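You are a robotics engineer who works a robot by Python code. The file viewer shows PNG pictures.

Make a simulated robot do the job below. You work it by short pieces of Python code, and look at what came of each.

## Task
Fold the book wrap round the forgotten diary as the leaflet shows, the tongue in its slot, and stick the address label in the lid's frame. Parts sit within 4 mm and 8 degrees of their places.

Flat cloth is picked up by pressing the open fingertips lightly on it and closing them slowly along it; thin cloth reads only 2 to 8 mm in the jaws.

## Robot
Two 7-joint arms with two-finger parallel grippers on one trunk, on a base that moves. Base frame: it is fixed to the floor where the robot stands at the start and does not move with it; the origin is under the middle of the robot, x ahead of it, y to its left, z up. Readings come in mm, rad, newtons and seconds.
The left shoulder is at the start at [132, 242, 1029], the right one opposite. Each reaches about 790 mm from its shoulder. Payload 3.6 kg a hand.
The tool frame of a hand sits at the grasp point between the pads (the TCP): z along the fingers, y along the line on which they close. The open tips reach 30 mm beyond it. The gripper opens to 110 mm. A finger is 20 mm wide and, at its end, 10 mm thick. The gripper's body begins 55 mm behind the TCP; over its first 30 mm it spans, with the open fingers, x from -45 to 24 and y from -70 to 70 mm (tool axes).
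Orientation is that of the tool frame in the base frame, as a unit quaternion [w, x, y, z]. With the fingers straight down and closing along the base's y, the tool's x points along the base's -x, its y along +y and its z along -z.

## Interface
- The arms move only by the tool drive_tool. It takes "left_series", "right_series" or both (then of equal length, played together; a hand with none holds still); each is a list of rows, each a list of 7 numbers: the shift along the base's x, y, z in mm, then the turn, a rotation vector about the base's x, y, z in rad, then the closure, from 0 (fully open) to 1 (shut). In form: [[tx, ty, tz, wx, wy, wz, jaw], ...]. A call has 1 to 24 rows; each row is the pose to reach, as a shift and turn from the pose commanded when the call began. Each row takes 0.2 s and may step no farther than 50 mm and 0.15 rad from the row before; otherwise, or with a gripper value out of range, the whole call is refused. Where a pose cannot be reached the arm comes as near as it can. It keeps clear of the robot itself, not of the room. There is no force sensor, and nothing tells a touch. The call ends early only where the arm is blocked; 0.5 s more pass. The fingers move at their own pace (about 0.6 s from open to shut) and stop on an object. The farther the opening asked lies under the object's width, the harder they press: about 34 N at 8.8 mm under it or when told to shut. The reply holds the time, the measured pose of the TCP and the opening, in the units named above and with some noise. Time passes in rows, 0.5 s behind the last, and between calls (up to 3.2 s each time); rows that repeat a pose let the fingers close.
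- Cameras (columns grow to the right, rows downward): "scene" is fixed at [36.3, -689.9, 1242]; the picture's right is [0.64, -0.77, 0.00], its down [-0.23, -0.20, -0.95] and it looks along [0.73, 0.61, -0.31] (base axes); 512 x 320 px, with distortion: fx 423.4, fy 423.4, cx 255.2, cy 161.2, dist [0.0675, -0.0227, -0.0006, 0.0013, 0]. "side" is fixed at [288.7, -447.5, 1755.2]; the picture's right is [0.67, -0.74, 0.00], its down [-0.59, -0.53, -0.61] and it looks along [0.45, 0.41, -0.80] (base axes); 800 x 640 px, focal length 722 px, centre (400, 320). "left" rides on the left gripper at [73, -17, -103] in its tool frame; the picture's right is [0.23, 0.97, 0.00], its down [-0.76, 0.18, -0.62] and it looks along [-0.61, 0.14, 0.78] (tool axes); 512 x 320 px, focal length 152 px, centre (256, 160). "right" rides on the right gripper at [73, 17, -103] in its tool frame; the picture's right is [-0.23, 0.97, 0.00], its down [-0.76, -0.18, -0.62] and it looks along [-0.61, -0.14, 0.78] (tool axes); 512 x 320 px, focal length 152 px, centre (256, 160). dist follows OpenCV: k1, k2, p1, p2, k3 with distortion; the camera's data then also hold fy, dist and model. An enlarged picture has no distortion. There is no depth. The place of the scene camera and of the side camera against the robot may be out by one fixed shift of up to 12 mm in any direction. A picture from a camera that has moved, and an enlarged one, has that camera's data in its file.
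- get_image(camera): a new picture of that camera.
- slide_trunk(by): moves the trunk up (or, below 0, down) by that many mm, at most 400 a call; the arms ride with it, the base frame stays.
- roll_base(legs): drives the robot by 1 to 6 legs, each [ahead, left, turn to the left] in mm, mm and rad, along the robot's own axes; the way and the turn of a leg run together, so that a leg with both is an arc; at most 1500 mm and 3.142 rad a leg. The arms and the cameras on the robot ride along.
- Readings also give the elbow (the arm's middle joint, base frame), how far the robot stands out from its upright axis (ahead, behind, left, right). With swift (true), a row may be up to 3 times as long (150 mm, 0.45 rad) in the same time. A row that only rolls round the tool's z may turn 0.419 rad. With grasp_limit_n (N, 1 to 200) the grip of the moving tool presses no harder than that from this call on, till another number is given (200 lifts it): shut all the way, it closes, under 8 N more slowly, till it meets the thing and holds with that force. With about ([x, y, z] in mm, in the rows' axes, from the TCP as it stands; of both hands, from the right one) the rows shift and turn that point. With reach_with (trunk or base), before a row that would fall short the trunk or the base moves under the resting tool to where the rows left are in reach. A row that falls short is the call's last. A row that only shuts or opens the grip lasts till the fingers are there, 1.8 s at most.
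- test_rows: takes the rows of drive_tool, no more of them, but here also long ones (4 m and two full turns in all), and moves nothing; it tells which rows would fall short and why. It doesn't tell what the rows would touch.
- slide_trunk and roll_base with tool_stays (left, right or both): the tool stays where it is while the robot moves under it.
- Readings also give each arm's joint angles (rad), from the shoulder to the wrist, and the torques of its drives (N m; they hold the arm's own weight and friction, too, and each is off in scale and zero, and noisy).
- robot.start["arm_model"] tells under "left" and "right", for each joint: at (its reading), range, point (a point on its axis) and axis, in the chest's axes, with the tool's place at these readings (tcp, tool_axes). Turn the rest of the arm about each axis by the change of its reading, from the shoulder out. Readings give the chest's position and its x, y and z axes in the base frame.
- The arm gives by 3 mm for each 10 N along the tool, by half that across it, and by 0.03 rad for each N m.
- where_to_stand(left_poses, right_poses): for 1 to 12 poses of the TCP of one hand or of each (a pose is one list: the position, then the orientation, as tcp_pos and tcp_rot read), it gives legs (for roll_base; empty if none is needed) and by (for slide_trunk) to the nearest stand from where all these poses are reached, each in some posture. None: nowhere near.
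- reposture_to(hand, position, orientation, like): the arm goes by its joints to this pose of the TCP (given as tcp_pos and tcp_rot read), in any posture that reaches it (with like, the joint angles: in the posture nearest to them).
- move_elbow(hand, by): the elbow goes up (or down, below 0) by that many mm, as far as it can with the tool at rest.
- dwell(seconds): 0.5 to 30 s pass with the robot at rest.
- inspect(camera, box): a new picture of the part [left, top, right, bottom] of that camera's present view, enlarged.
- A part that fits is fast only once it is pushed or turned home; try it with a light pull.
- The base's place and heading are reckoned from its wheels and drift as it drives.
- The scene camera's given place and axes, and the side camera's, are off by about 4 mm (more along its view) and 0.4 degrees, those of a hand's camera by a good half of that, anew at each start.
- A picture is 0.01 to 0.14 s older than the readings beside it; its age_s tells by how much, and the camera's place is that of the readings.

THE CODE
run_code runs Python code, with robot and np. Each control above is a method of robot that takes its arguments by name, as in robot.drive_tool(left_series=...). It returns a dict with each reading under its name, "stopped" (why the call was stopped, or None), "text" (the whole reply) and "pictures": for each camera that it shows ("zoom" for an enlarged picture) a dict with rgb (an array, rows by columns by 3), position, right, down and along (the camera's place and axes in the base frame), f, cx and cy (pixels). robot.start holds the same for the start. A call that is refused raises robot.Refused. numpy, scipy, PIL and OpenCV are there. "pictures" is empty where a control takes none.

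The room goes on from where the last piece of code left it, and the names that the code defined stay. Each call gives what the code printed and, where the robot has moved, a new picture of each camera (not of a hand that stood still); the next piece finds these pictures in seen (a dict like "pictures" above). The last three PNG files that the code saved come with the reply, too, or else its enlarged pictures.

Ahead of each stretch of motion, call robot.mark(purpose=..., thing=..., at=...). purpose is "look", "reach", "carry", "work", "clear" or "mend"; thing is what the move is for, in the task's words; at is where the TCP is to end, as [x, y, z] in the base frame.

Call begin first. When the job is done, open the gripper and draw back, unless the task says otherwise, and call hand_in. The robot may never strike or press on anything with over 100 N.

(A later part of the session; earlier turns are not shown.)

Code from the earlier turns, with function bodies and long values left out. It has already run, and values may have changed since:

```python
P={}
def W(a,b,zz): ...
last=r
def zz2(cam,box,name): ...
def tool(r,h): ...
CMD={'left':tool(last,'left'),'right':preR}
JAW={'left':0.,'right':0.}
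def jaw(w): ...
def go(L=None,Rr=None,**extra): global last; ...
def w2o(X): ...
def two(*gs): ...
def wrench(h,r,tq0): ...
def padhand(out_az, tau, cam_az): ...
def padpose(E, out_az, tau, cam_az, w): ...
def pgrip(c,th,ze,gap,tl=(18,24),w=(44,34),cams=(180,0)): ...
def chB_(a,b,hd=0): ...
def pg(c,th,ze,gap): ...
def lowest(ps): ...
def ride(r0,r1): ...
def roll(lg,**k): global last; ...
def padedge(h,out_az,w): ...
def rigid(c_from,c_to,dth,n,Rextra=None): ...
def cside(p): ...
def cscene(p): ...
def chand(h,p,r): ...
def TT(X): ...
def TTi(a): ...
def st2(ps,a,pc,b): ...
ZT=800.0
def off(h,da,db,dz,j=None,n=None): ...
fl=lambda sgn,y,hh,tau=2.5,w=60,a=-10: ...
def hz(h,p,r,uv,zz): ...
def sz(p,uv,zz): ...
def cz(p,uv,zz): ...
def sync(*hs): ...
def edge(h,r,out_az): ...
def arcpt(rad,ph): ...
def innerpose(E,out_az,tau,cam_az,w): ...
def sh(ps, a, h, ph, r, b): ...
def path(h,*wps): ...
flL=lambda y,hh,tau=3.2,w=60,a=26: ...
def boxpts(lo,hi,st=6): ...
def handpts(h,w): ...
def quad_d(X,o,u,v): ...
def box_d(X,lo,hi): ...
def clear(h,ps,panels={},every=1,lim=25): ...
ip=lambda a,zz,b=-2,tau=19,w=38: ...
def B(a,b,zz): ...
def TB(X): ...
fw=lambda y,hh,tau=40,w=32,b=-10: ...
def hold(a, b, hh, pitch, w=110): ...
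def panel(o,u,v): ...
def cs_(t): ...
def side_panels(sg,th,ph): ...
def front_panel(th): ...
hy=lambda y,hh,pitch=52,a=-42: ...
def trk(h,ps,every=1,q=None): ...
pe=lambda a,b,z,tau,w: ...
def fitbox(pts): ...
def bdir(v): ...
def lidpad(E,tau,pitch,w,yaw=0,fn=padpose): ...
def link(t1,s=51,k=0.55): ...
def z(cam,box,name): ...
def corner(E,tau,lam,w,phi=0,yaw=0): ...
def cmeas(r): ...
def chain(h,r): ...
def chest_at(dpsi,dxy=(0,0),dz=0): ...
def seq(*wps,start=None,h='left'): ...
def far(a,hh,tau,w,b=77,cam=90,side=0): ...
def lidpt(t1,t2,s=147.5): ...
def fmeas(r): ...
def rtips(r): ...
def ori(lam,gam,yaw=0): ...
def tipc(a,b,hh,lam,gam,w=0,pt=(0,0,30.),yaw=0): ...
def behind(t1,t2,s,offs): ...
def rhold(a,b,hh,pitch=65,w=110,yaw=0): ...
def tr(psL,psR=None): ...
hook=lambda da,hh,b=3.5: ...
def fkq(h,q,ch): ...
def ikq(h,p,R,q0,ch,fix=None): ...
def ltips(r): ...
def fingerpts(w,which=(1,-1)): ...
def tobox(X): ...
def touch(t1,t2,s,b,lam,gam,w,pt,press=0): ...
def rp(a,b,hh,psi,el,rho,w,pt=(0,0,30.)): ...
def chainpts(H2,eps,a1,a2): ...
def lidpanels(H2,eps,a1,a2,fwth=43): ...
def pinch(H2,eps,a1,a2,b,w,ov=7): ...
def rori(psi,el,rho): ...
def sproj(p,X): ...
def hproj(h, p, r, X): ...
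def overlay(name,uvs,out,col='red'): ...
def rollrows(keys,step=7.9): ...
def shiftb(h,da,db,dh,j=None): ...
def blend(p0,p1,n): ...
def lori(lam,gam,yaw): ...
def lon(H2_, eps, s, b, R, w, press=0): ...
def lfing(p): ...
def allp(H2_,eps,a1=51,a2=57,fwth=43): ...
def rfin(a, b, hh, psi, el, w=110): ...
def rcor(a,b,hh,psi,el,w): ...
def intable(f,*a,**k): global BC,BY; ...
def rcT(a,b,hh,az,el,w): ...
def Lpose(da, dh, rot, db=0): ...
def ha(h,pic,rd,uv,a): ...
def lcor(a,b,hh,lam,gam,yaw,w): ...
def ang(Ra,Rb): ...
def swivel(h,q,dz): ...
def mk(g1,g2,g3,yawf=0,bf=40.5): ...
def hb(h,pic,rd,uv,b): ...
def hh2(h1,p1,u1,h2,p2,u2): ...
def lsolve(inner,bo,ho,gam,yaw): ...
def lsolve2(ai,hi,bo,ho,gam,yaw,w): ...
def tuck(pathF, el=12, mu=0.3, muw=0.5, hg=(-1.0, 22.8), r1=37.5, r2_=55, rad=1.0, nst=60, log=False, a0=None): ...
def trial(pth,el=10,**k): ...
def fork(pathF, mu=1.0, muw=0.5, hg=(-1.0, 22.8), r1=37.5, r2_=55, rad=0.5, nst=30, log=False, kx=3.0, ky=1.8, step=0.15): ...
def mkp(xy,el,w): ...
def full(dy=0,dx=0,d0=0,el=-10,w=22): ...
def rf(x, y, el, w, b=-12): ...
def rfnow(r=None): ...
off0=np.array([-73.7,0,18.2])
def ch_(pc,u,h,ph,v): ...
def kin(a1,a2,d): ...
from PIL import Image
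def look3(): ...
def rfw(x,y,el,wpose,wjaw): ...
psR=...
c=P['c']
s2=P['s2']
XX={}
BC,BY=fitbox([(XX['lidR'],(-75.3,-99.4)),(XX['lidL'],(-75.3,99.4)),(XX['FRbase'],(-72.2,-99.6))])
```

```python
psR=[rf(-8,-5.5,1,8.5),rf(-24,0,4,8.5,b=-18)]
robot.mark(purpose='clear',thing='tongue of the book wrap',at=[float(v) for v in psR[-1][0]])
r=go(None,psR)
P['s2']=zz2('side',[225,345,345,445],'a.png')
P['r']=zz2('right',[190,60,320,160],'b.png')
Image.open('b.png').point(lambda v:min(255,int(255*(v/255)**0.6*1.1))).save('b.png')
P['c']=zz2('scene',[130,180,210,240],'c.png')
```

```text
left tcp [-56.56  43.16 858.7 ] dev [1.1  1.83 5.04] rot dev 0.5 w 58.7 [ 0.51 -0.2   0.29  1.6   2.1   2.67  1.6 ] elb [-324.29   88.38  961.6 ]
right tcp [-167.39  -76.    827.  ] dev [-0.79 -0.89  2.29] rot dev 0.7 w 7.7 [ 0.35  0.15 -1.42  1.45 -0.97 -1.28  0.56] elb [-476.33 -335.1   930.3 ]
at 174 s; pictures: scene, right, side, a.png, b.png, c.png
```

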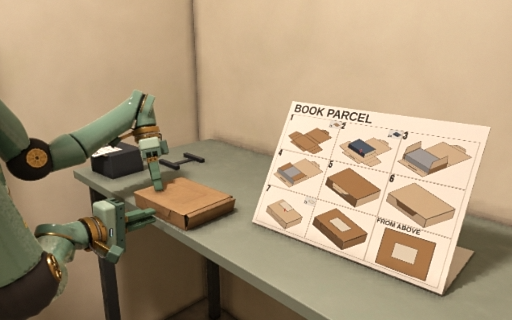

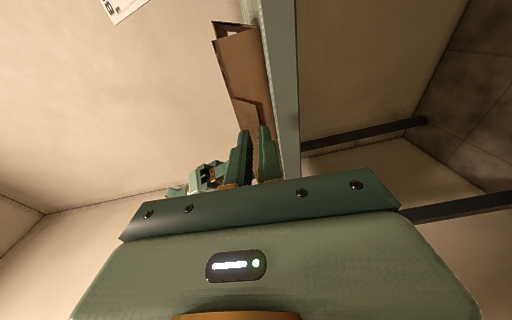

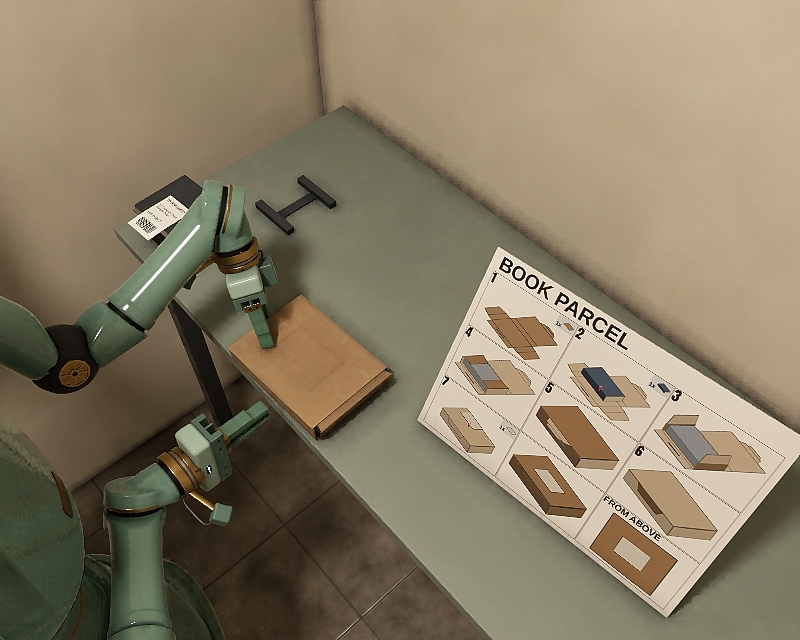

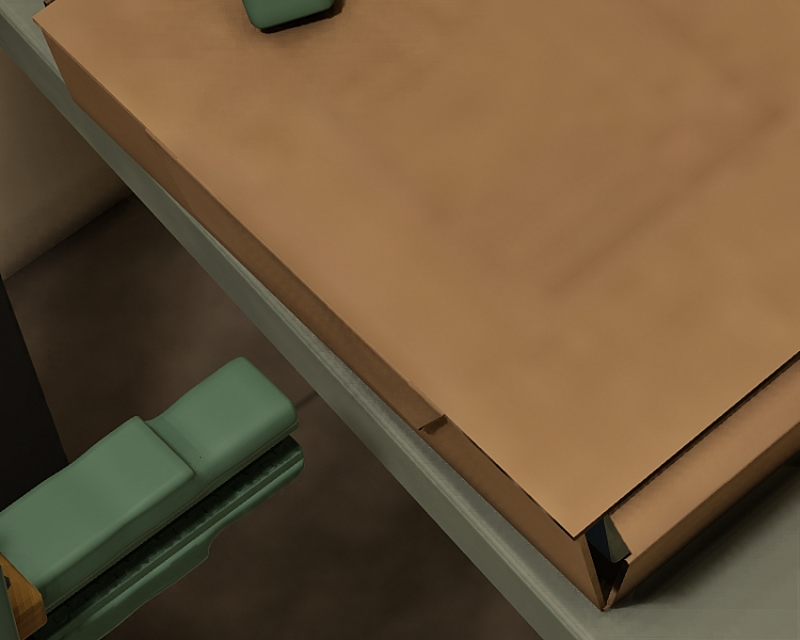

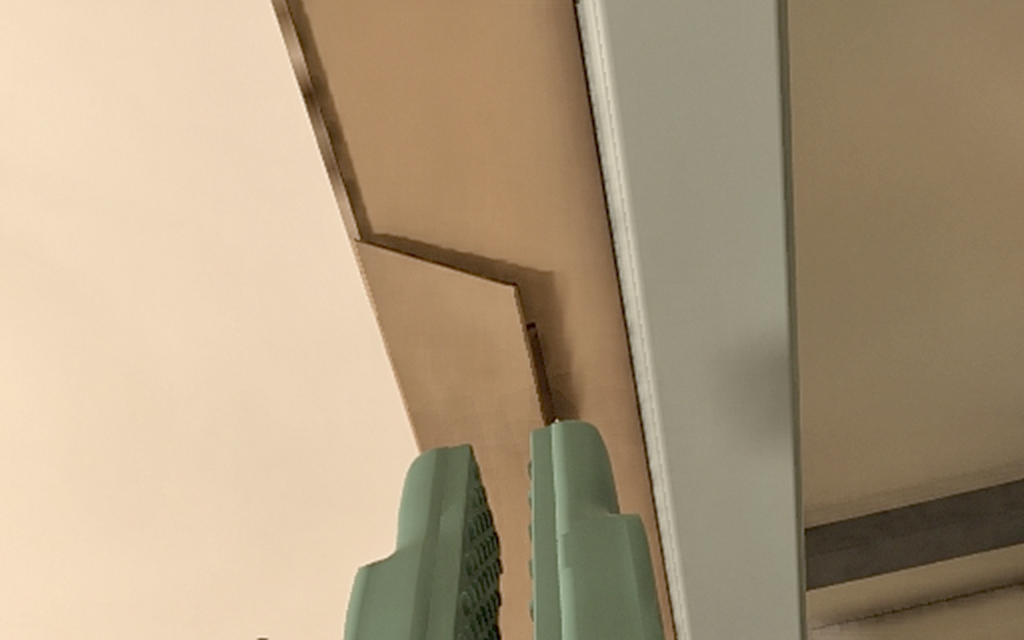

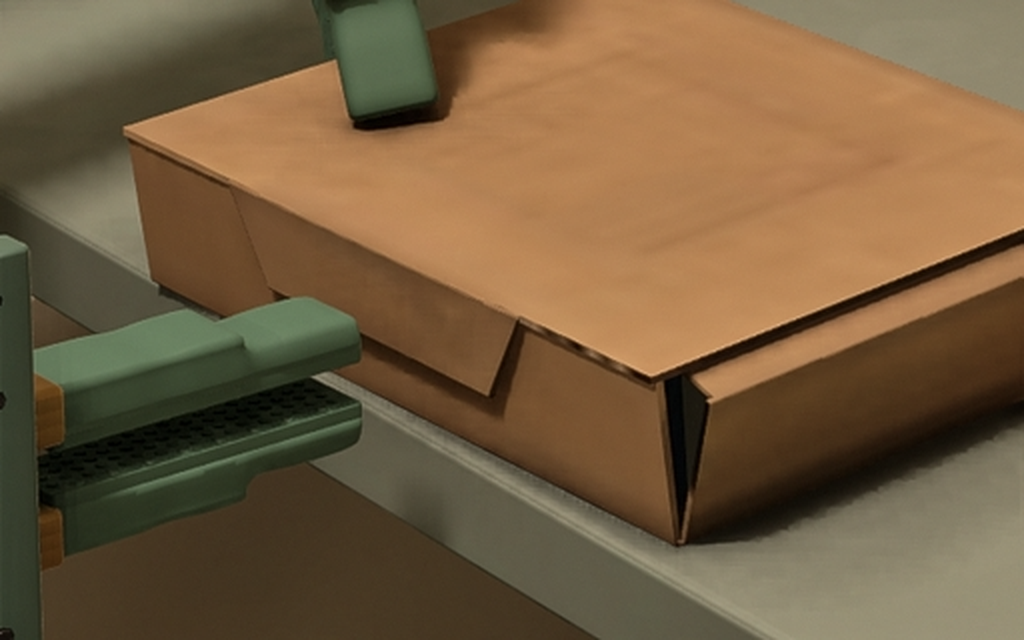

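```python
def rs(a,b,hh,psi=53,el=86,w=60): return rp(a,b,hh,psi,el,-180,w,pt=(10,w/2,31.))
pRa=(CMD['right'][0],CMD['right'][1],JAW['right'])
pe=rs(-38,-124,26)
mid=blend(pRa,pe,10)[5]
mid=(W(*B(-120,-105,ZT+62)),mid[1],jaw(40))
psR=seq(mid,pe,start=pRa)
psW=[rs(-33,-115,26),rs(-32,-108,26),rs(-32,-102,26.5),rs(-32,-97,27)]
print(len(psR),tr(None,psR+psW))
trk('right',psR+psW,3)
def boxp():
    return {'box':[panel((-76,-100,841),(151,0,0),(0,200,0)),panel((-76,-100,801),(0,0,40),(0,200,0)),panel((-72,-100,801),(144,0,0),(0,-11,37))]}
clear('right',psR,boxp(),1,22)
```

```text
20 every row is in reach
r 0 err 0.0 [ 0.4   0.22 -1.45  1.51 -0.93 -1.21  0.45] elb [-468.96 -356.77  937.63] wr [-352.83 -107.67  846.73]
r 3 err 0.0 [ 0.61  0.42 -1.58  1.72 -0.7  -0.99  0.04] elb [-434.93 -426.73  973.1 ] wr [-334.09 -171.61  880.65]
r 6 err 0.0 [ 0.9   0.55 -1.77  1.86 -0.37 -0.8  -0.34] elb [-388.61 -475.31 1033.41] wr [-303.43 -221.69  922.87]
r 9 err 0.0 [ 1.3   0.55 -2.07  1.91 -0.01 -0.63 -0.67] elb [-333.21 -490.91 1119.33] wr [-265.01 -253.54  968.34]
r 12 err 0.0 [ 1.7   0.35 -2.41  1.86  0.25 -0.38 -0.9 ] elb [-277.9  -448.04 1219.22] wr [-218.96 -259.4  1007.69]
r 15 err 0.0 [ 1.84  0.13 -2.52  1.69  1.45 -0.25 -2.18] elb [-253.8  -386.47 1262.07] wr [-165.74 -234.57 1031.92]
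r 18 err 0.0 [ 1.79  0.05 -2.41  1.47  2.04 -0.7  -2.8 ] elb [-246.3  -359.29 1247.94] wr [-121.09 -195.67 1044.6 ]
r 21 err 0.0 [ 1.76 -0.04 -2.38  1.34  2.13 -0.86 -2.88] elb [-241.91 -331.35 1237.62] wr [-103.61 -164.37 1045.82]
r 23 err 0.0 [ 1.75 -0.07 -2.38  1.33  2.14 -0.87 -2.87] elb [-241.19 -323.21 1237.04] wr [-104.18 -153.38 1046.82]
0 [-165.43  -82.31  827.81] f-/box 21
1 [-164.26  -89.51  830.92] f+/box 22 f-/box 20
2 [-163.09  -96.71  834.03] f+/box 21 f-/box 19
3 [-161.91 -103.91  837.14] f+/box 20 f-/box 18
4 [-160.74 -111.11  840.25] f+/box 20 f-/box 18
5 [-159.57 -118.31  843.35] f+/box 19 f-/box 19
6 [-158.4  -125.51  846.46] f+/box 19 f-/box 20
7 [-157.23 -132.72  849.57] f+/box 18 f-/box 21
8 [-156.06 -139.92  852.68] f+/box 17
9 [-154.88 -147.12  855.78] f+/box 16
10 [-153.71 -154.32  858.89] f+/box 16
11 [-152.54 -161.52  862.  ] f+/box 18
12 [-146.14 -162.54  861.28] f+/box 13
13 [-139.74 -163.56  860.56] f+/box 8
14 [-133.34 -164.58  859.84] f+/table 21 f+/box 4 f-/box 19
15 [-126.94 -165.6   859.11] f+/table 22 f+/box 7 f-/box 17
16 [-120.54 -166.61  858.39] f+/box 9 f-/box 15
17 [-114.14 -167.63  857.67] f+/box 11 f-/box 14
18 [-107.74 -168.65  856.95] f+/box 13 f-/box 12
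19 [-101.34 -169.67  856.23] f+/box 14 f-/diary 22 f-/box 10
at 174 s; pictures: scene, side
```

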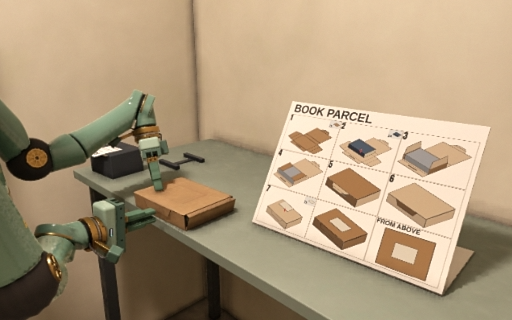

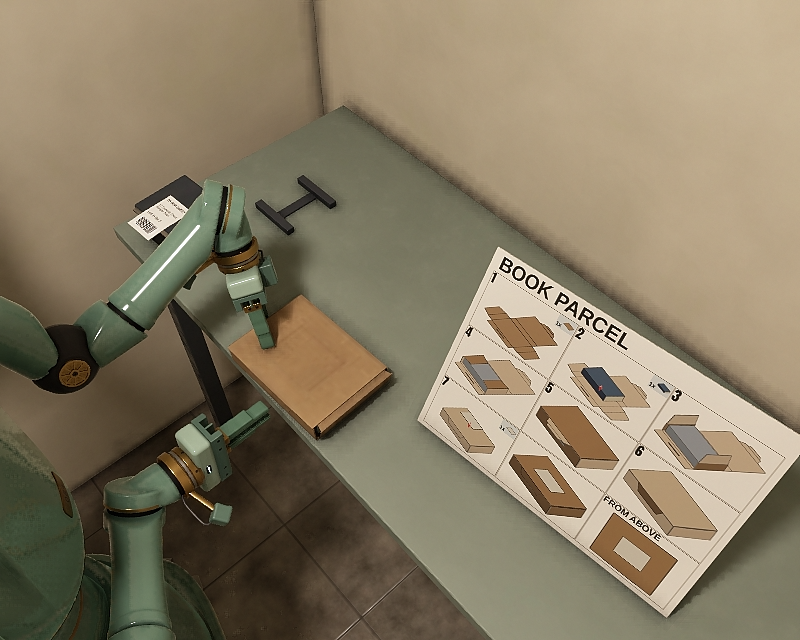

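```python
def rq_R(la=20,lb=4,az=143):
    zt=np.array([np.tan(np.radians(la)),np.tan(np.radians(lb)),-1.]); zt/=np.linalg.norm(zt)
    yh=np.array([np.cos(np.radians(az)),np.sin(np.radians(az)),0]); yt=yh-zt*(yh@zt); yt/=np.linalg.norm(yt)
    zt=bdir(zt);yt=bdir(yt); return np.array([np.cross(yt,zt),yt,zt]).T
def rq(a,b,hh,w=60,**k):
    R=rq_R(**k); return W(*B(a,b,ZT+hh))-R@np.array([-10,-w/2,31.5]),R,jaw(w)
def rcorn(p):
    w=110*(1-p[2]); return np.round(tobox(np.array([p[0]+p[1]@np.array([x,y,31.5]) for x,y in ((-10,-w/2),(-10,w/2),(10,w/2+10),(10,-w/2-10))])),1).tolist()
for la in (20,25):
    pe=rq(-40,-124,28,la=la); print(rcorn(pe), ang(pe[1],pRa[1]))
    mid=blend(pRa,pe,10)[4]
    mid=(W(*B(-122,-112,ZT+55)),mid[1],jaw(36))
    psR=seq(mid,pe,start=pRa)
    psW=[rq(-34,-115,27,la=la),rq(-33,-108,27,la=la),rq(-33,-102,27.5,la=la),rq(-33,-97,28,la=la)]
    print(rcorn(psW[-1]))
    print(len(psR),tr(None,psR+psW))
    trk('right',psR+psW,3)
clear('right',psR,boxp(),1,18)
```

```text
[[-40.0, -124.0, 28.0], [-84.4, -85.9, 14.5], [-103.4, -95.0, 7.0], [-44.2, -145.7, 24.9]] 76.94624503412892
[[-33.0, -97.0, 28.0], [-77.4, -58.9, 14.5], [-96.4, -68.0, 7.0], [-37.2, -118.7, 24.9]]
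10 every row is in reach
r 0 err 0.0 [ 0.33  0.19 -1.35  1.57 -0.82 -1.26  0.46] elb [-485.37 -344.92  931.42] wr [-350.98  -97.17  865.42]
r 3 err 0.0 [ 0.29  0.27 -1.1   1.88 -0.23 -1.35  0.17] elb [-498.28 -372.07  934.04] wr [-320.34 -144.01  945.38]
r 6 err 0.0 [ 0.32  0.16 -0.84  1.88  0.33 -1.63  0.06] elb [-476.47 -344.64  933.52] wr [-257.34 -167.27  999.25]
r 9 err 0.0 [ 0.42 -0.05 -0.58  1.67  0.72 -1.96  0.1 ] elb [-430.87 -293.66  945.71] wr [-175.03 -184.82 1026.36]
r 12 err 0.0 [ 0.44 -0.09 -0.61  1.61  0.68 -1.94  0.12] elb [-422.31 -280.68  950.09] wr [-169.14 -162.51 1025.89]
r 13 err 0.0 [ 0.44 -0.1  -0.62  1.6   0.68 -1.94  0.13] elb [-421.64 -277.63  950.63] wr [-169.38 -157.51 1026.38]
[[-40.0, -124.0, 28.0], [-82.3, -85.0, 11.0], [-100.7, -93.6, 1.8], [-44.4, -145.6, 24.5]] 73.36858398476565
[[-33.0, -97.0, 28.0], [-75.3, -58.0, 11.0], [-93.7, -66.6, 1.8], [-37.4, -118.6, 24.5]]
10 every row is in reach
r 0 err 0.0 [ 0.33  0.19 -1.35  1.56 -0.83 -1.26  0.48] elb [-485.14 -345.06  931.49] wr [-351.25  -97.49  863.81]
r 3 err 0.0 [ 0.29  0.29 -1.12  1.87 -0.28 -1.32  0.21] elb [-498.86 -375.35  934.74] wr [-323.64 -144.97  939.65]
r 6 err 0.0 [ 0.32  0.2  -0.88  1.89  0.25 -1.55  0.1 ] elb [-480.25 -355.15  934.32] wr [-266.65 -167.95  990.29]
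r 9 err 0.0 [ 0.4   0.02 -0.65  1.71  0.65 -1.82  0.12] elb [-440.67 -312.    941.9 ] wr [-191.76 -184.52 1016.71]
r 12 err 0.0 [ 0.42 -0.03 -0.68  1.66  0.62 -1.81  0.15] elb [-431.78 -297.41  945.26] wr [-185.84 -162.2  1016.21]
r 13 err 0.0 [ 0.43 -0.04 -0.69  1.65  0.61 -1.81  0.15] elb [-431.04 -294.14  945.62] wr [-186.11 -157.21 1016.74]
0 [-164.12  -93.81  830.77] 
1 [-161.64 -112.51  836.82] f-/box 17
2 [-159.16 -131.21  842.88] f-/box 16
3 [-156.68 -149.91  848.94] f-/box 15
4 [-154.2  -168.61  855.  ] 
5 [-145.81 -168.61  852.96] f-/box 13
6 [-137.43 -168.61  850.92] f-/box 9
7 [-129.05 -168.61  848.88] f+/table 18 f+/box 15 f-/box 8
8 [-120.66 -168.61  846.85] f+/table 14 f+/box 11 f-/box 11
9 [-112.28 -168.61  844.81] f+/table 11 f+/box 7 f-/box 14
at 174 s; pictures: scene, side
```

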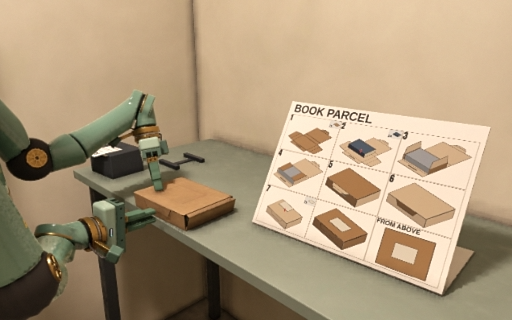

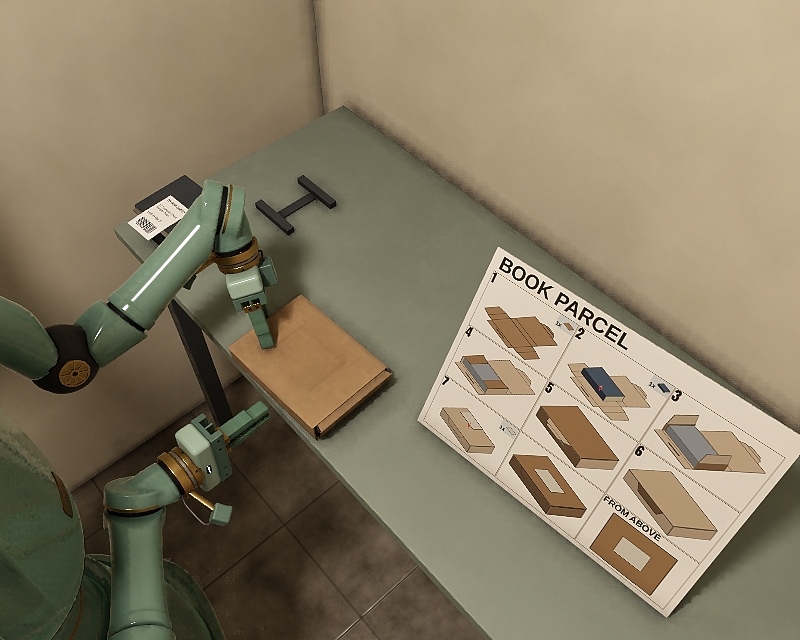

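```python
pe=rq(-41,-126,28)
mid=blend(pRa,pe,10)[4]
mid=(W(*B(-124,-118,ZT+60)),mid[1],jaw(40))
psR=seq(mid,pe,start=pRa)
psW=[rq(-36,-116,27),rq(-35,-109,27),rq(-35,-103,27.5),rq(-35,-98.3,28)]
clear('right',psR,boxp(),1,12)
robot.mark(purpose='work',thing='right side wall of the book wrap',at=[float(v) for v in psW[-1][0]])
r=go(None,psR+psW)
P['s']=zz2('side',[180,260,400,470],'a.png')
P['r']=zz2('right',[128,20,384,180],'b.png')
P['c']=zz2('scene',[120,160,240,240],'c.png')
print(rcorn((*tool(last,'right'),jaw(60))))
```

```text
0 [-164.46  -95.02  831.77] 
1 [-162.32 -114.94  838.82] 
2 [-160.18 -134.86  845.88] 
3 [-158.04 -154.78  852.94] 
4 [-155.9 -174.7  860. ] 
5 [-147.07 -174.01  857.63] 
6 [-138.24 -173.33  855.26] 
7 [-129.41 -172.64  852.89] 
8 [-120.58 -171.96  850.51] 
9 [-111.75 -171.27  848.14] f+/box 10
left tcp [-56.34  42.99 858.8 ] dev [1.32 1.65 5.14] rot dev 0.5 w 58.4 [ 0.51 -0.2   0.29  1.6   2.1   2.68  1.6 ] elb [-319.83   91.03  960.8 ]
right tcp [-107.67 -146.57  849.5 ] dev [-0.56 -3.26  1.36] rot dev 0.2 w 60.6 [ 0.45 -0.08 -0.63  1.62  0.7  -1.95  0.15] elb [-424.44 -283.55  948.1 ]
[[-35.7, -101.5, 29.3], [-80.0, -63.4, 15.9], [-99.1, -72.4, 8.4], [-40.0, -123.3, 26.2]]
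at 177 s; pictures: scene, right, side, a.png, b.png, c.png
```

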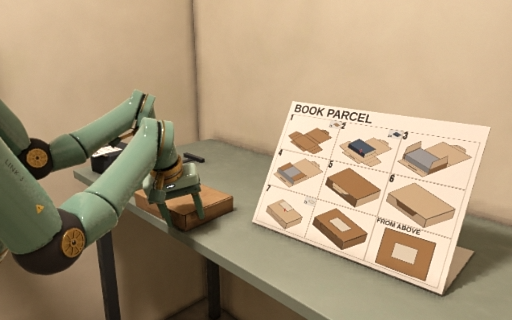

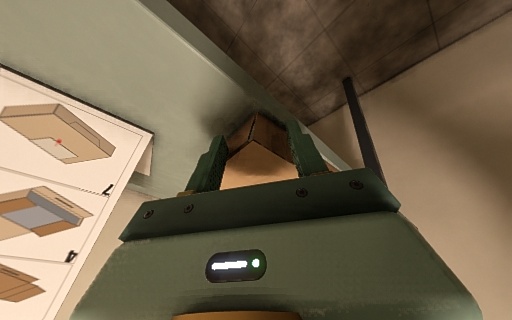

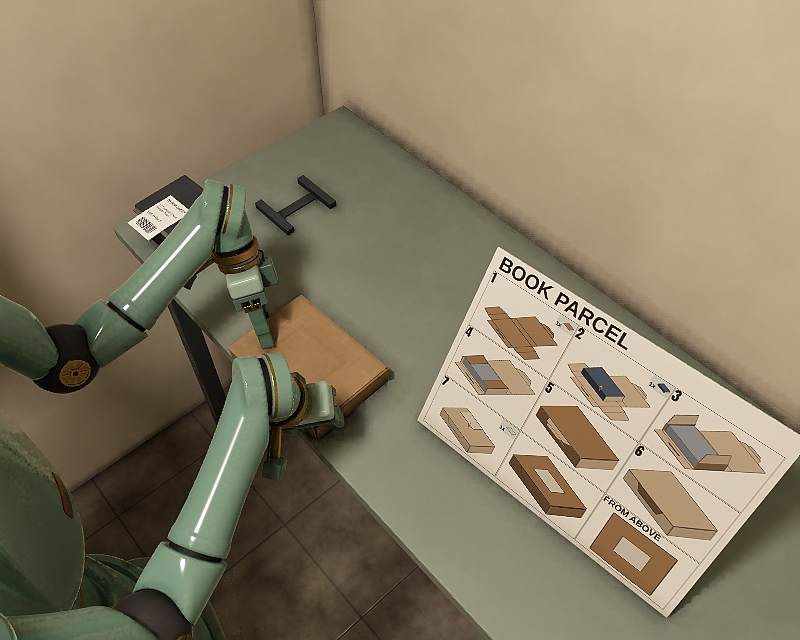

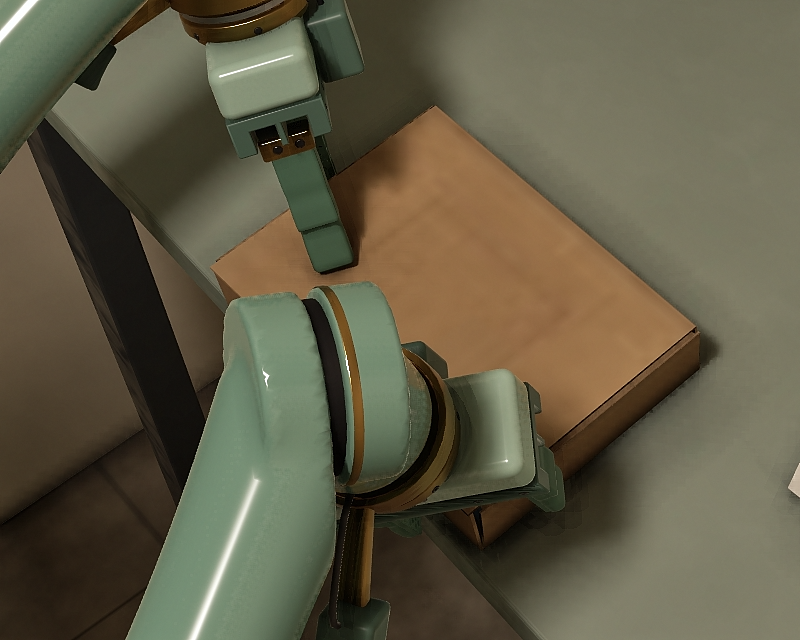

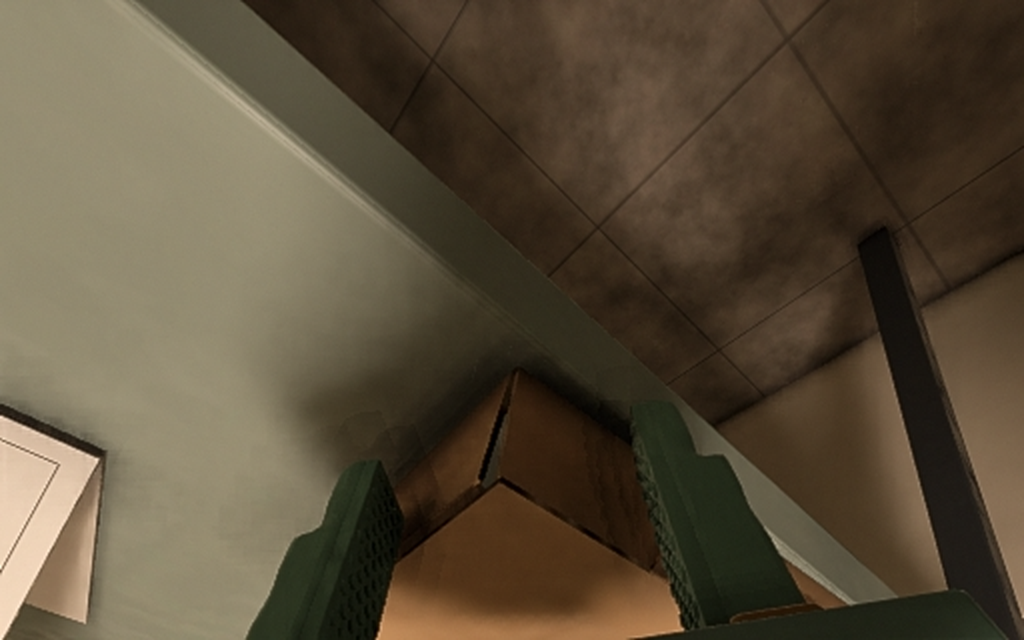

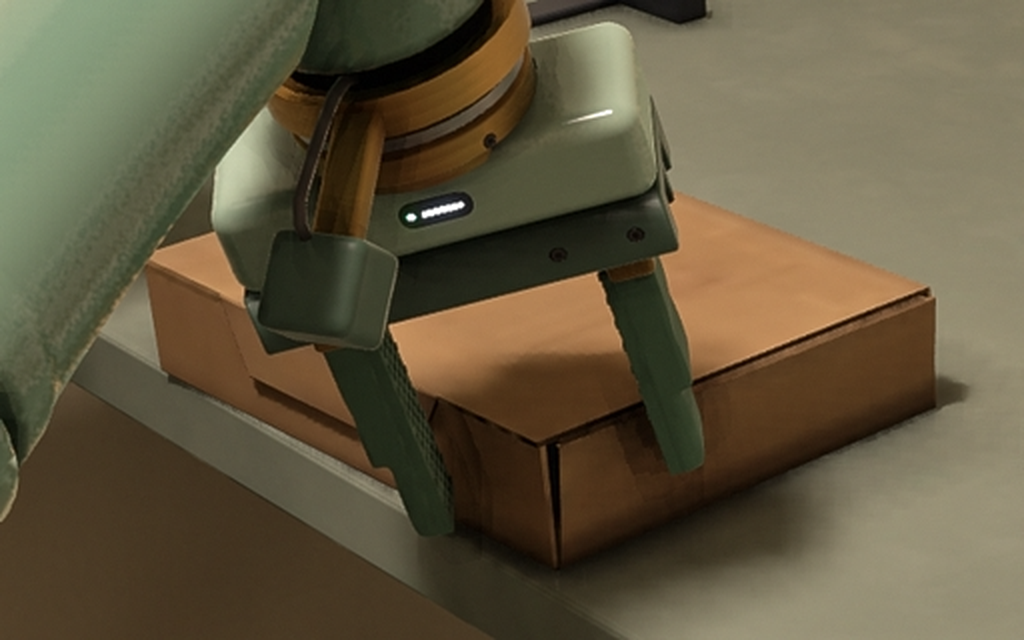

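```python
P['s3']=zz2('side',[360,350,410,390],'a.png')
P['c3']=zz2('scene',[212,186,244,216],'b.png')
P['r3']=zz2('right',[225,105,285,150],'c.png')
Image.open('c.png').point(lambda v:min(255,int(255*(v/255)**0.6*1.1))).save('c.png')
s=P['s'];c=P['c']
for k,(u,v) in {'H2R':((696,326),(929,288)),'rwB':((700,333),(935,298))}.items():
    X,e=st2(s,u,c,v); print(k,TB(X),e)
print('BRbase',TB(cz(c,(935,407),800.5)),'FRbase',TB(cz(c,(557,569),800.5)),'rwF',TB(cz(c,(562,446),838)),'lidR',TB(cz(c,(540,443),840.8)))
```

```text
H2R [ 73.54 -98.78 840.18] 0.0
rwB [  72.96 -102.05  838.01] 0.0
BRbase [ 74.48 -99.38 800.5 ] FRbase [-70.96 -98.66 800.5 ] rwF [ -68.6 -101.1  838. ] lidR [-75.07 -99.96 840.8 ]
at 177 s; pictures: a.png, b.png, c.png
```

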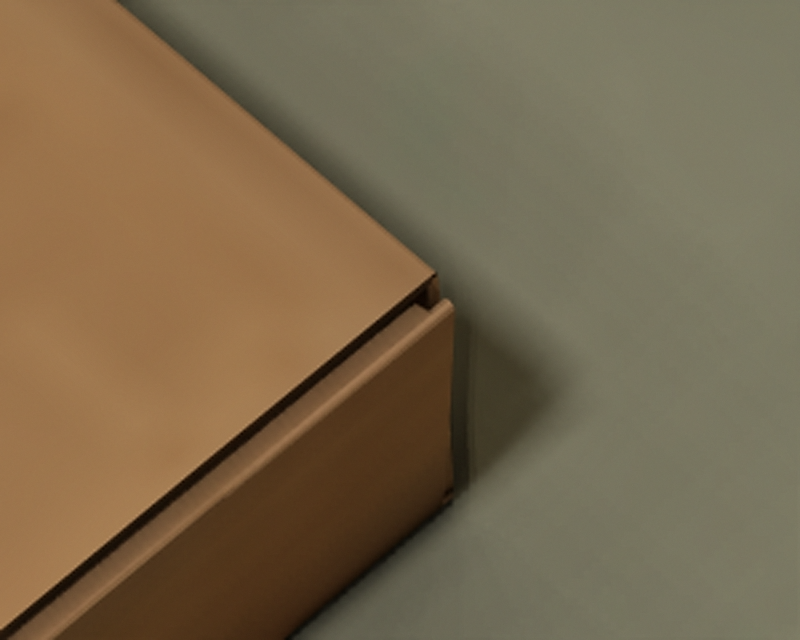

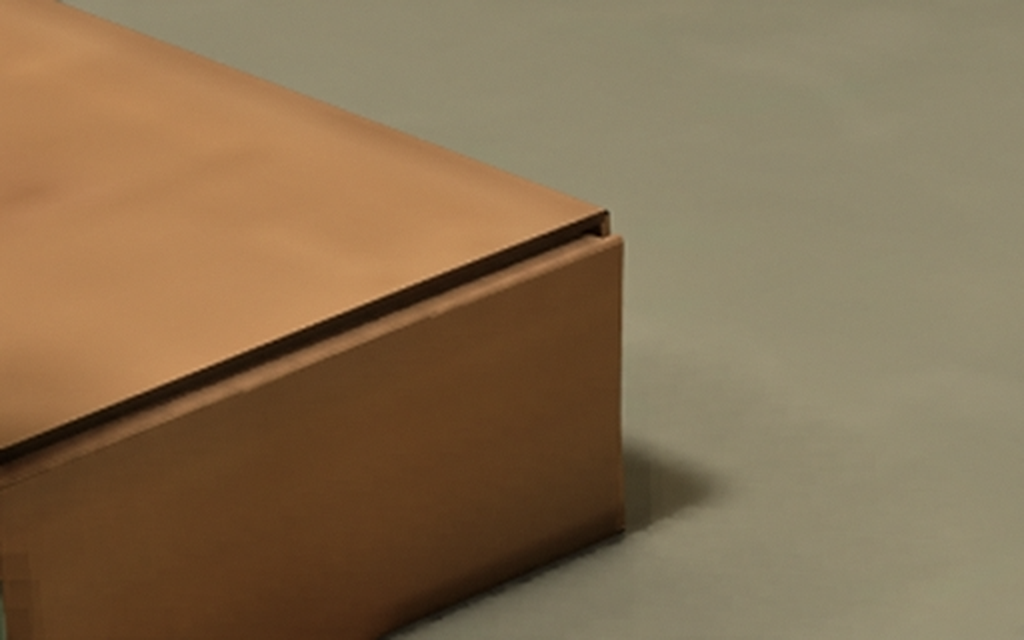

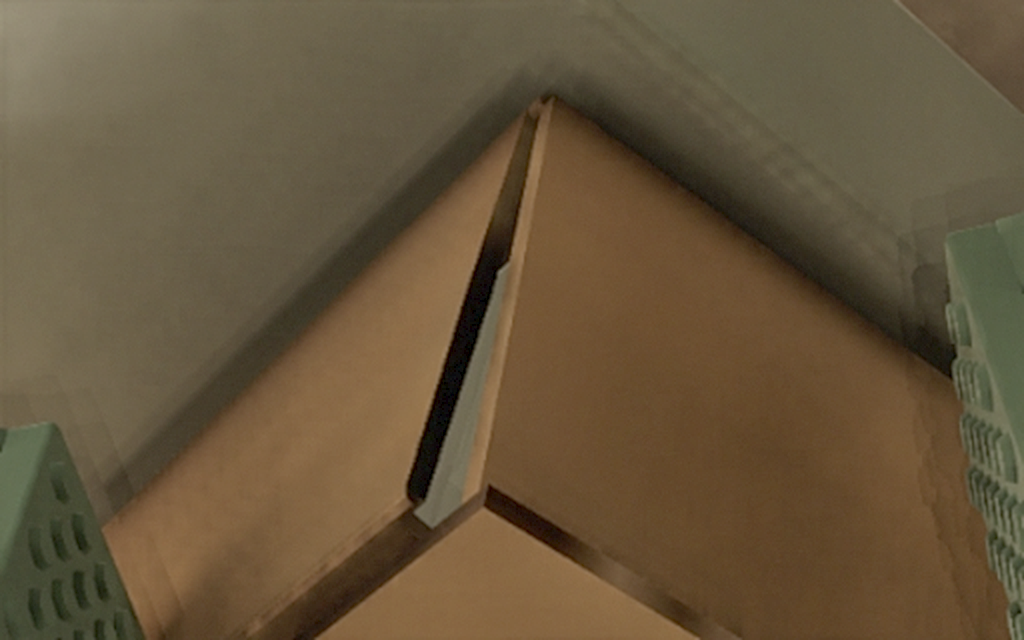

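```python
P['s4']=zz2('side',[280,285,330,325],'a.png')
P['l']=zz2('left',[240,50,320,200],'b.png')
P['l2']=zz2('left',[245,60,285,90],'c.png')
Image.open('c.png').point(lambda v:min(255,int(255*(v/255)**0.6*1.1))).save('c.png')
```

```text
at 177 s; pictures: a.png, b.png, c.png
```

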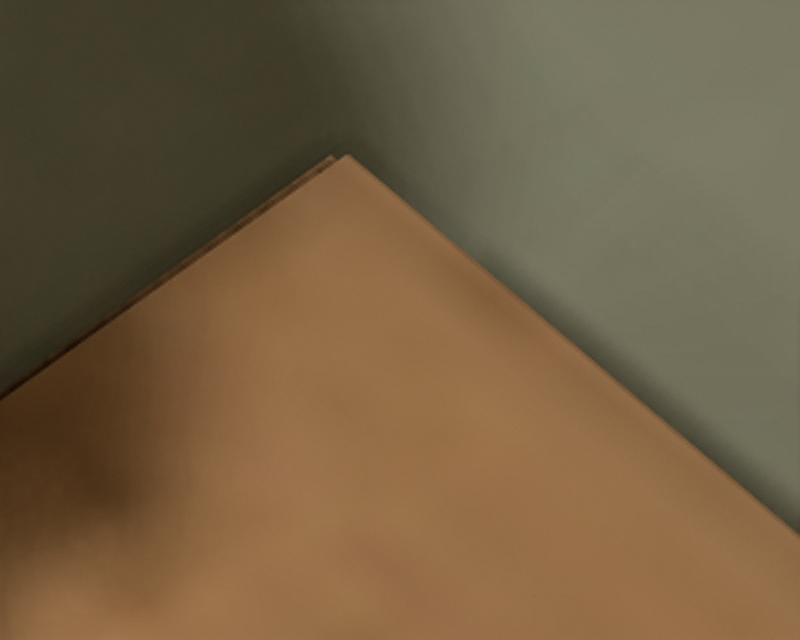

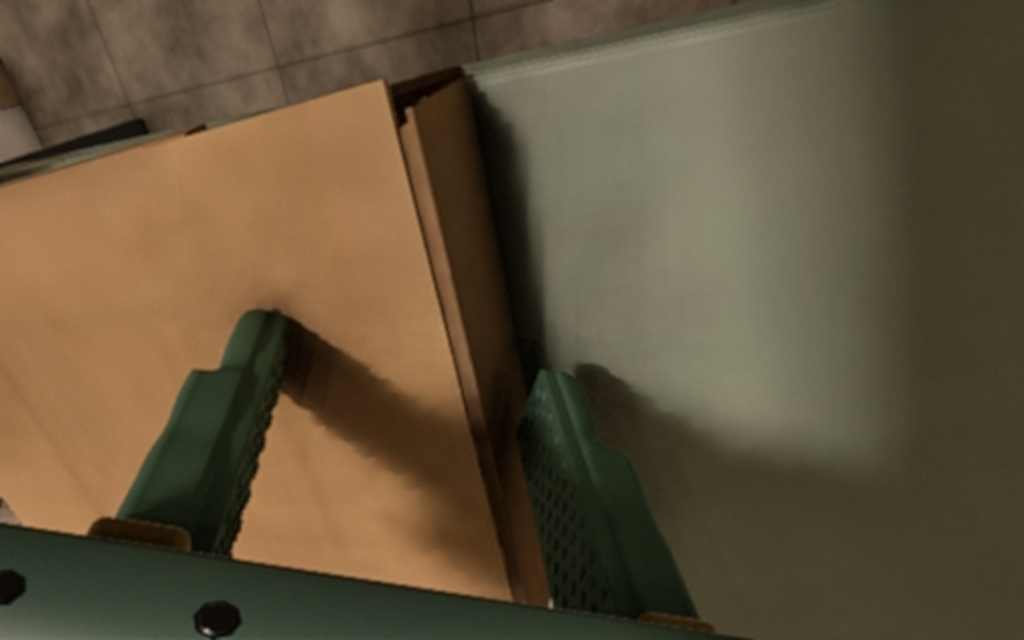

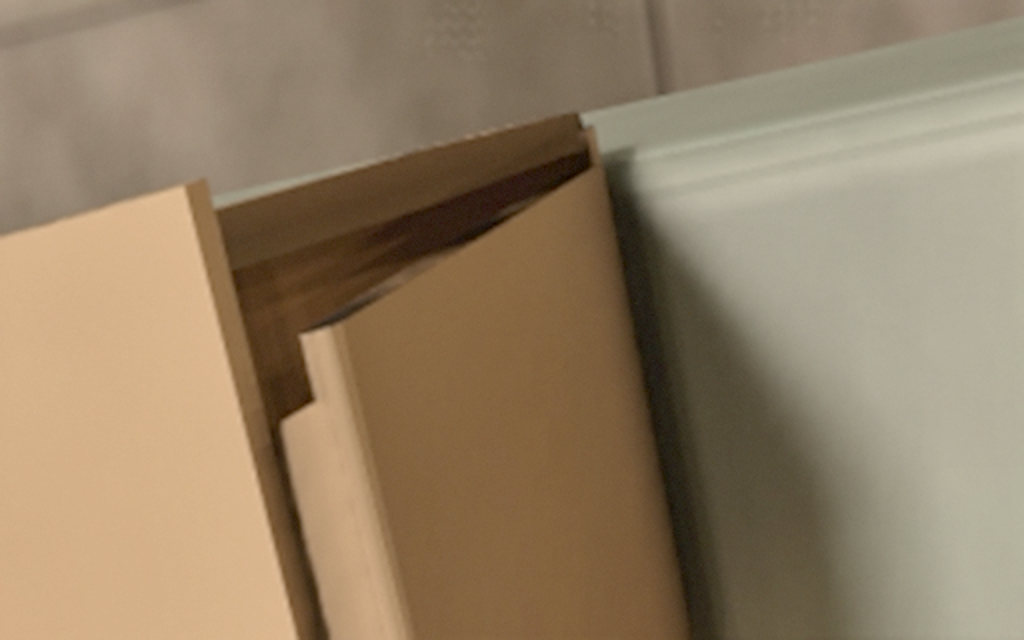

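```python
pL,RL=CMD['left']; wL=110*(1-JAW['left']); print(wL)
La=(pL+bdir((2,0,0)),RL,JAW['left']); Lb=(pL+bdir((4,0,0)),RL,JAW['left'])
Lc=(Lb[0]-2.5*RL[:,1],RL,JAW['left']); Ld=(Lc[0],RL,jaw(wL-5))
print(lfing(Lb),lfing(Ld))
Ra=rq(-35,-100,28); Rb=rq(-35,-97.5,28); Rc=rq(-35,-95.5,28)
robot.mark(purpose='work',thing='side walls of the book wrap',at=[float(v) for v in Ld[0]])
r=go([La,Lb,Lc,Ld,Ld],[Ra,Ra,Ra,Rb,Rc])
P['s3']=zz2('side',[360,350,410,390],'a.png')
P['l2']=zz2('left',[240,55,290,92],'b.png')
Image.open('b.png').point(lambda v:min(255,int(255*(v/255)**0.6*1.1))).save('b.png')
P['c']=zz2('scene',[120,160,240,240],'c.png')
print(rcorn((*tool(last,'right'),jaw(60)))); print(lfing((*tool(last,'left'),jaw(last['left_grip_width']))))
```

```text
58.59107722263183
[[-36.6, 63.4, 35.0], [-8.5, 110.6, 14.4], [9.0, 101.1, 16.5], [-3.7, 118.6, 10.9]] [[-36.6, 63.4, 35.0], [-10.9, 106.6, 16.2], [6.6, 97.1, 18.3], [-6.1, 114.6, 12.7]]
left tcp [-54.75  41.13 858.9 ] dev [0.01 1.67 4.36] rot dev 0.5 w 54.3 [ 0.51 -0.18  0.27  1.58  2.13  2.68  1.62] elb [-318.55   95.38  959.8 ]
right tcp [-107.63 -143.86  847.9 ] dev [-0.39 -3.34 -0.24] rot dev 0.1 w 60.7 [ 0.45 -0.08 -0.63  1.62  0.7  -1.94  0.15] elb [-419.06 -285.13  948.8 ]
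[[-35.5, -98.8, 27.7], [-79.9, -60.7, 14.3], [-98.9, -69.7, 6.8], [-39.8, -120.5, 24.6]]
[[-36.9, 64.9, 39.7], [-10.9, 108.5, 20.4], [6.6, 98.9, 22.3], [-6.1, 116.5, 16.8]]
at 178 s; pictures: scene, right, left, side, a.png, b.png, c.png
```

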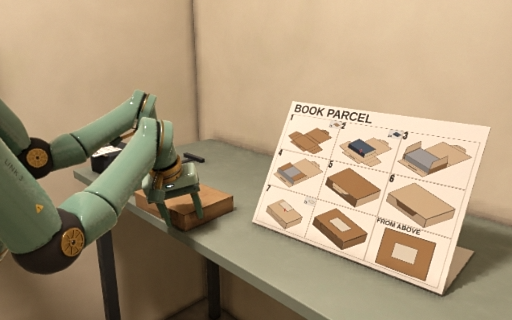

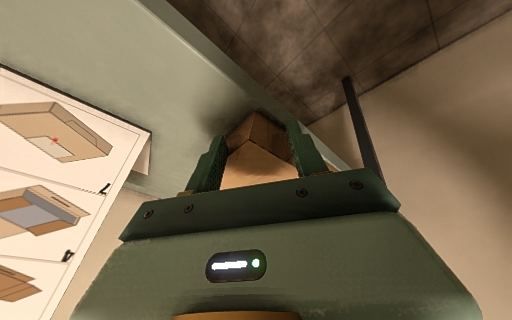

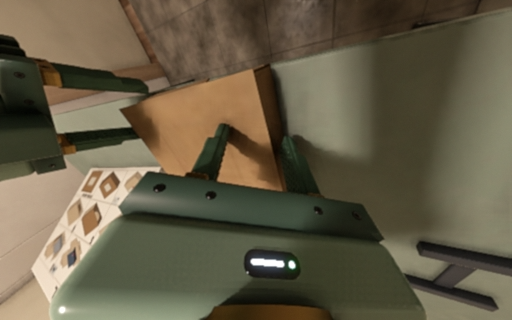

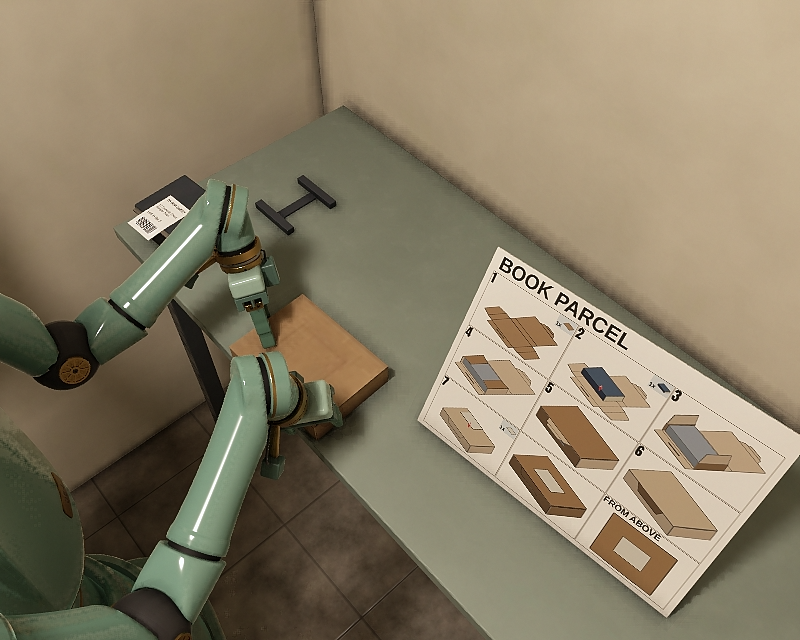

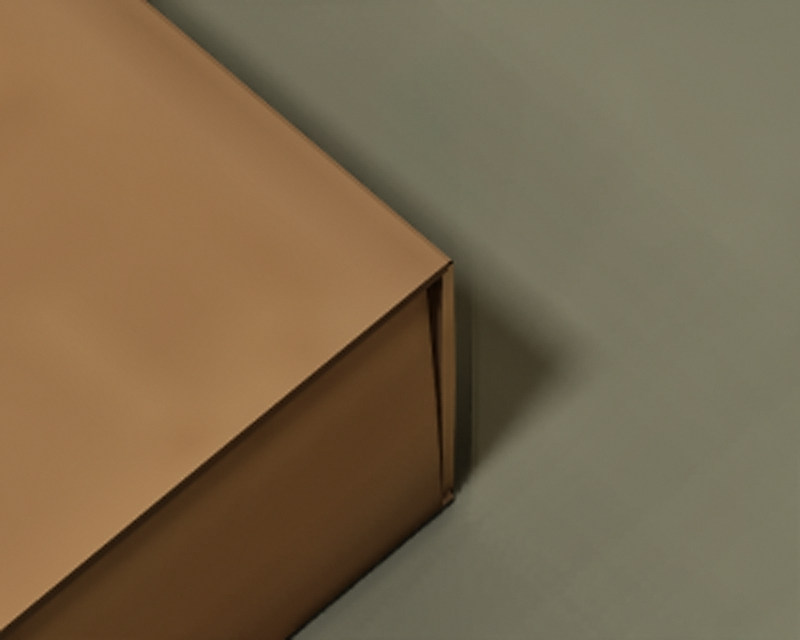

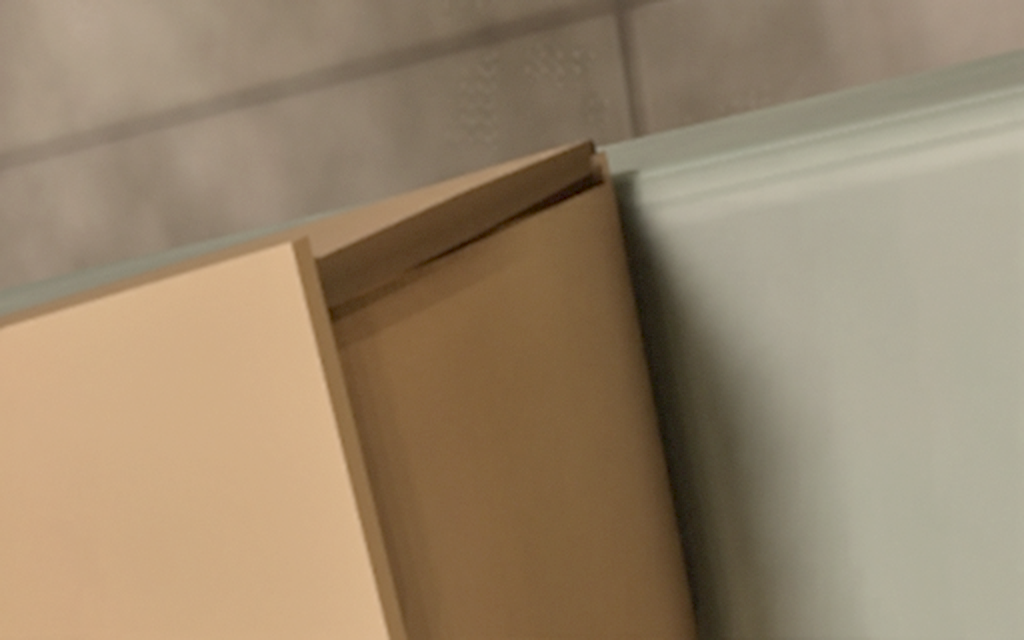

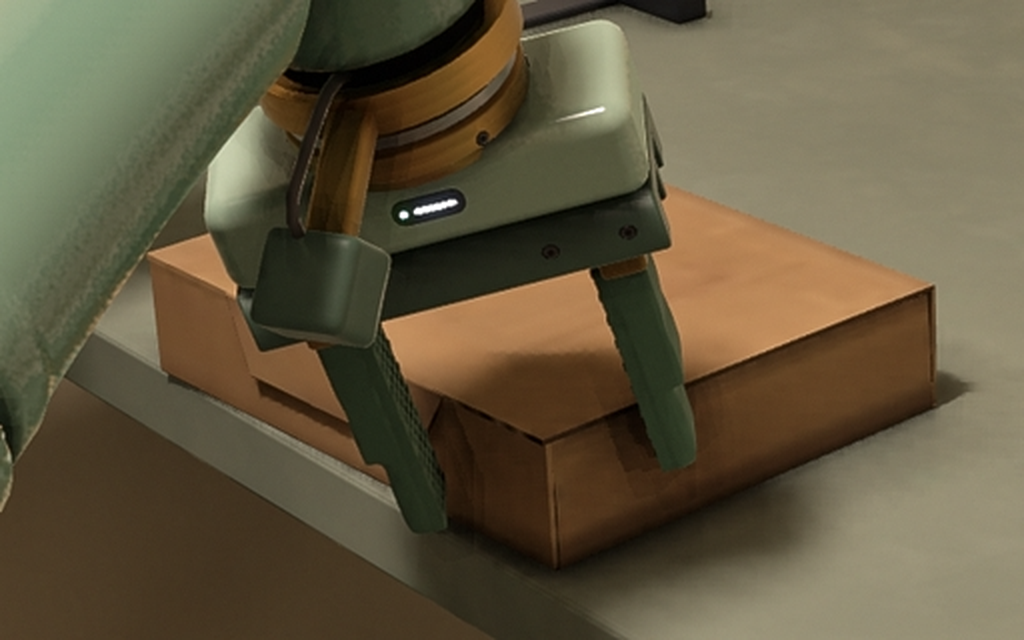

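```python
pL,RL=CMD['left']; wL=110*(1-JAW['left'])
L1=(pL+bdir((0,0.5,5))+1.5*RL[:,1],RL,JAW['left'])
L2=(pL+bdir((0,2,14))+4*RL[:,1],RL,jaw(62))
L3=(pL+bdir((-8,14,45))+4*RL[:,1],RL,jaw(62))
robot.mark(purpose='clear',thing='lid of the book wrap',at=[float(v) for v in L3[0]])
r=go([L1,L2,L3],None)
P['s']=zz2('side',[180,260,400,470],'a.png')
P['l']=zz2('left',[110,35,320,165],'b.png')
P['c']=zz2('scene',[120,160,240,240],'c.png')
```

```text
left tcp [-61.    56.59 899.7 ] dev [0.68 0.23 1.57] rot dev 0.3 w 62.5 [0.49 0.07 0.04 1.72 2.32 2.88 1.75] elb [-307.87  167.28  958.6 ]
right tcp [-106.07 -141.39  848.3 ] dev [ 1.18 -0.88  0.16] rot dev 0.7 w 59.9 [ 0.45 -0.09 -0.64  1.62  0.7  -1.95  0.15] elb [-419.91 -281.6   950.9 ]
at 179 s; pictures: scene, right, left, side, a.png, b.png, c.png
```

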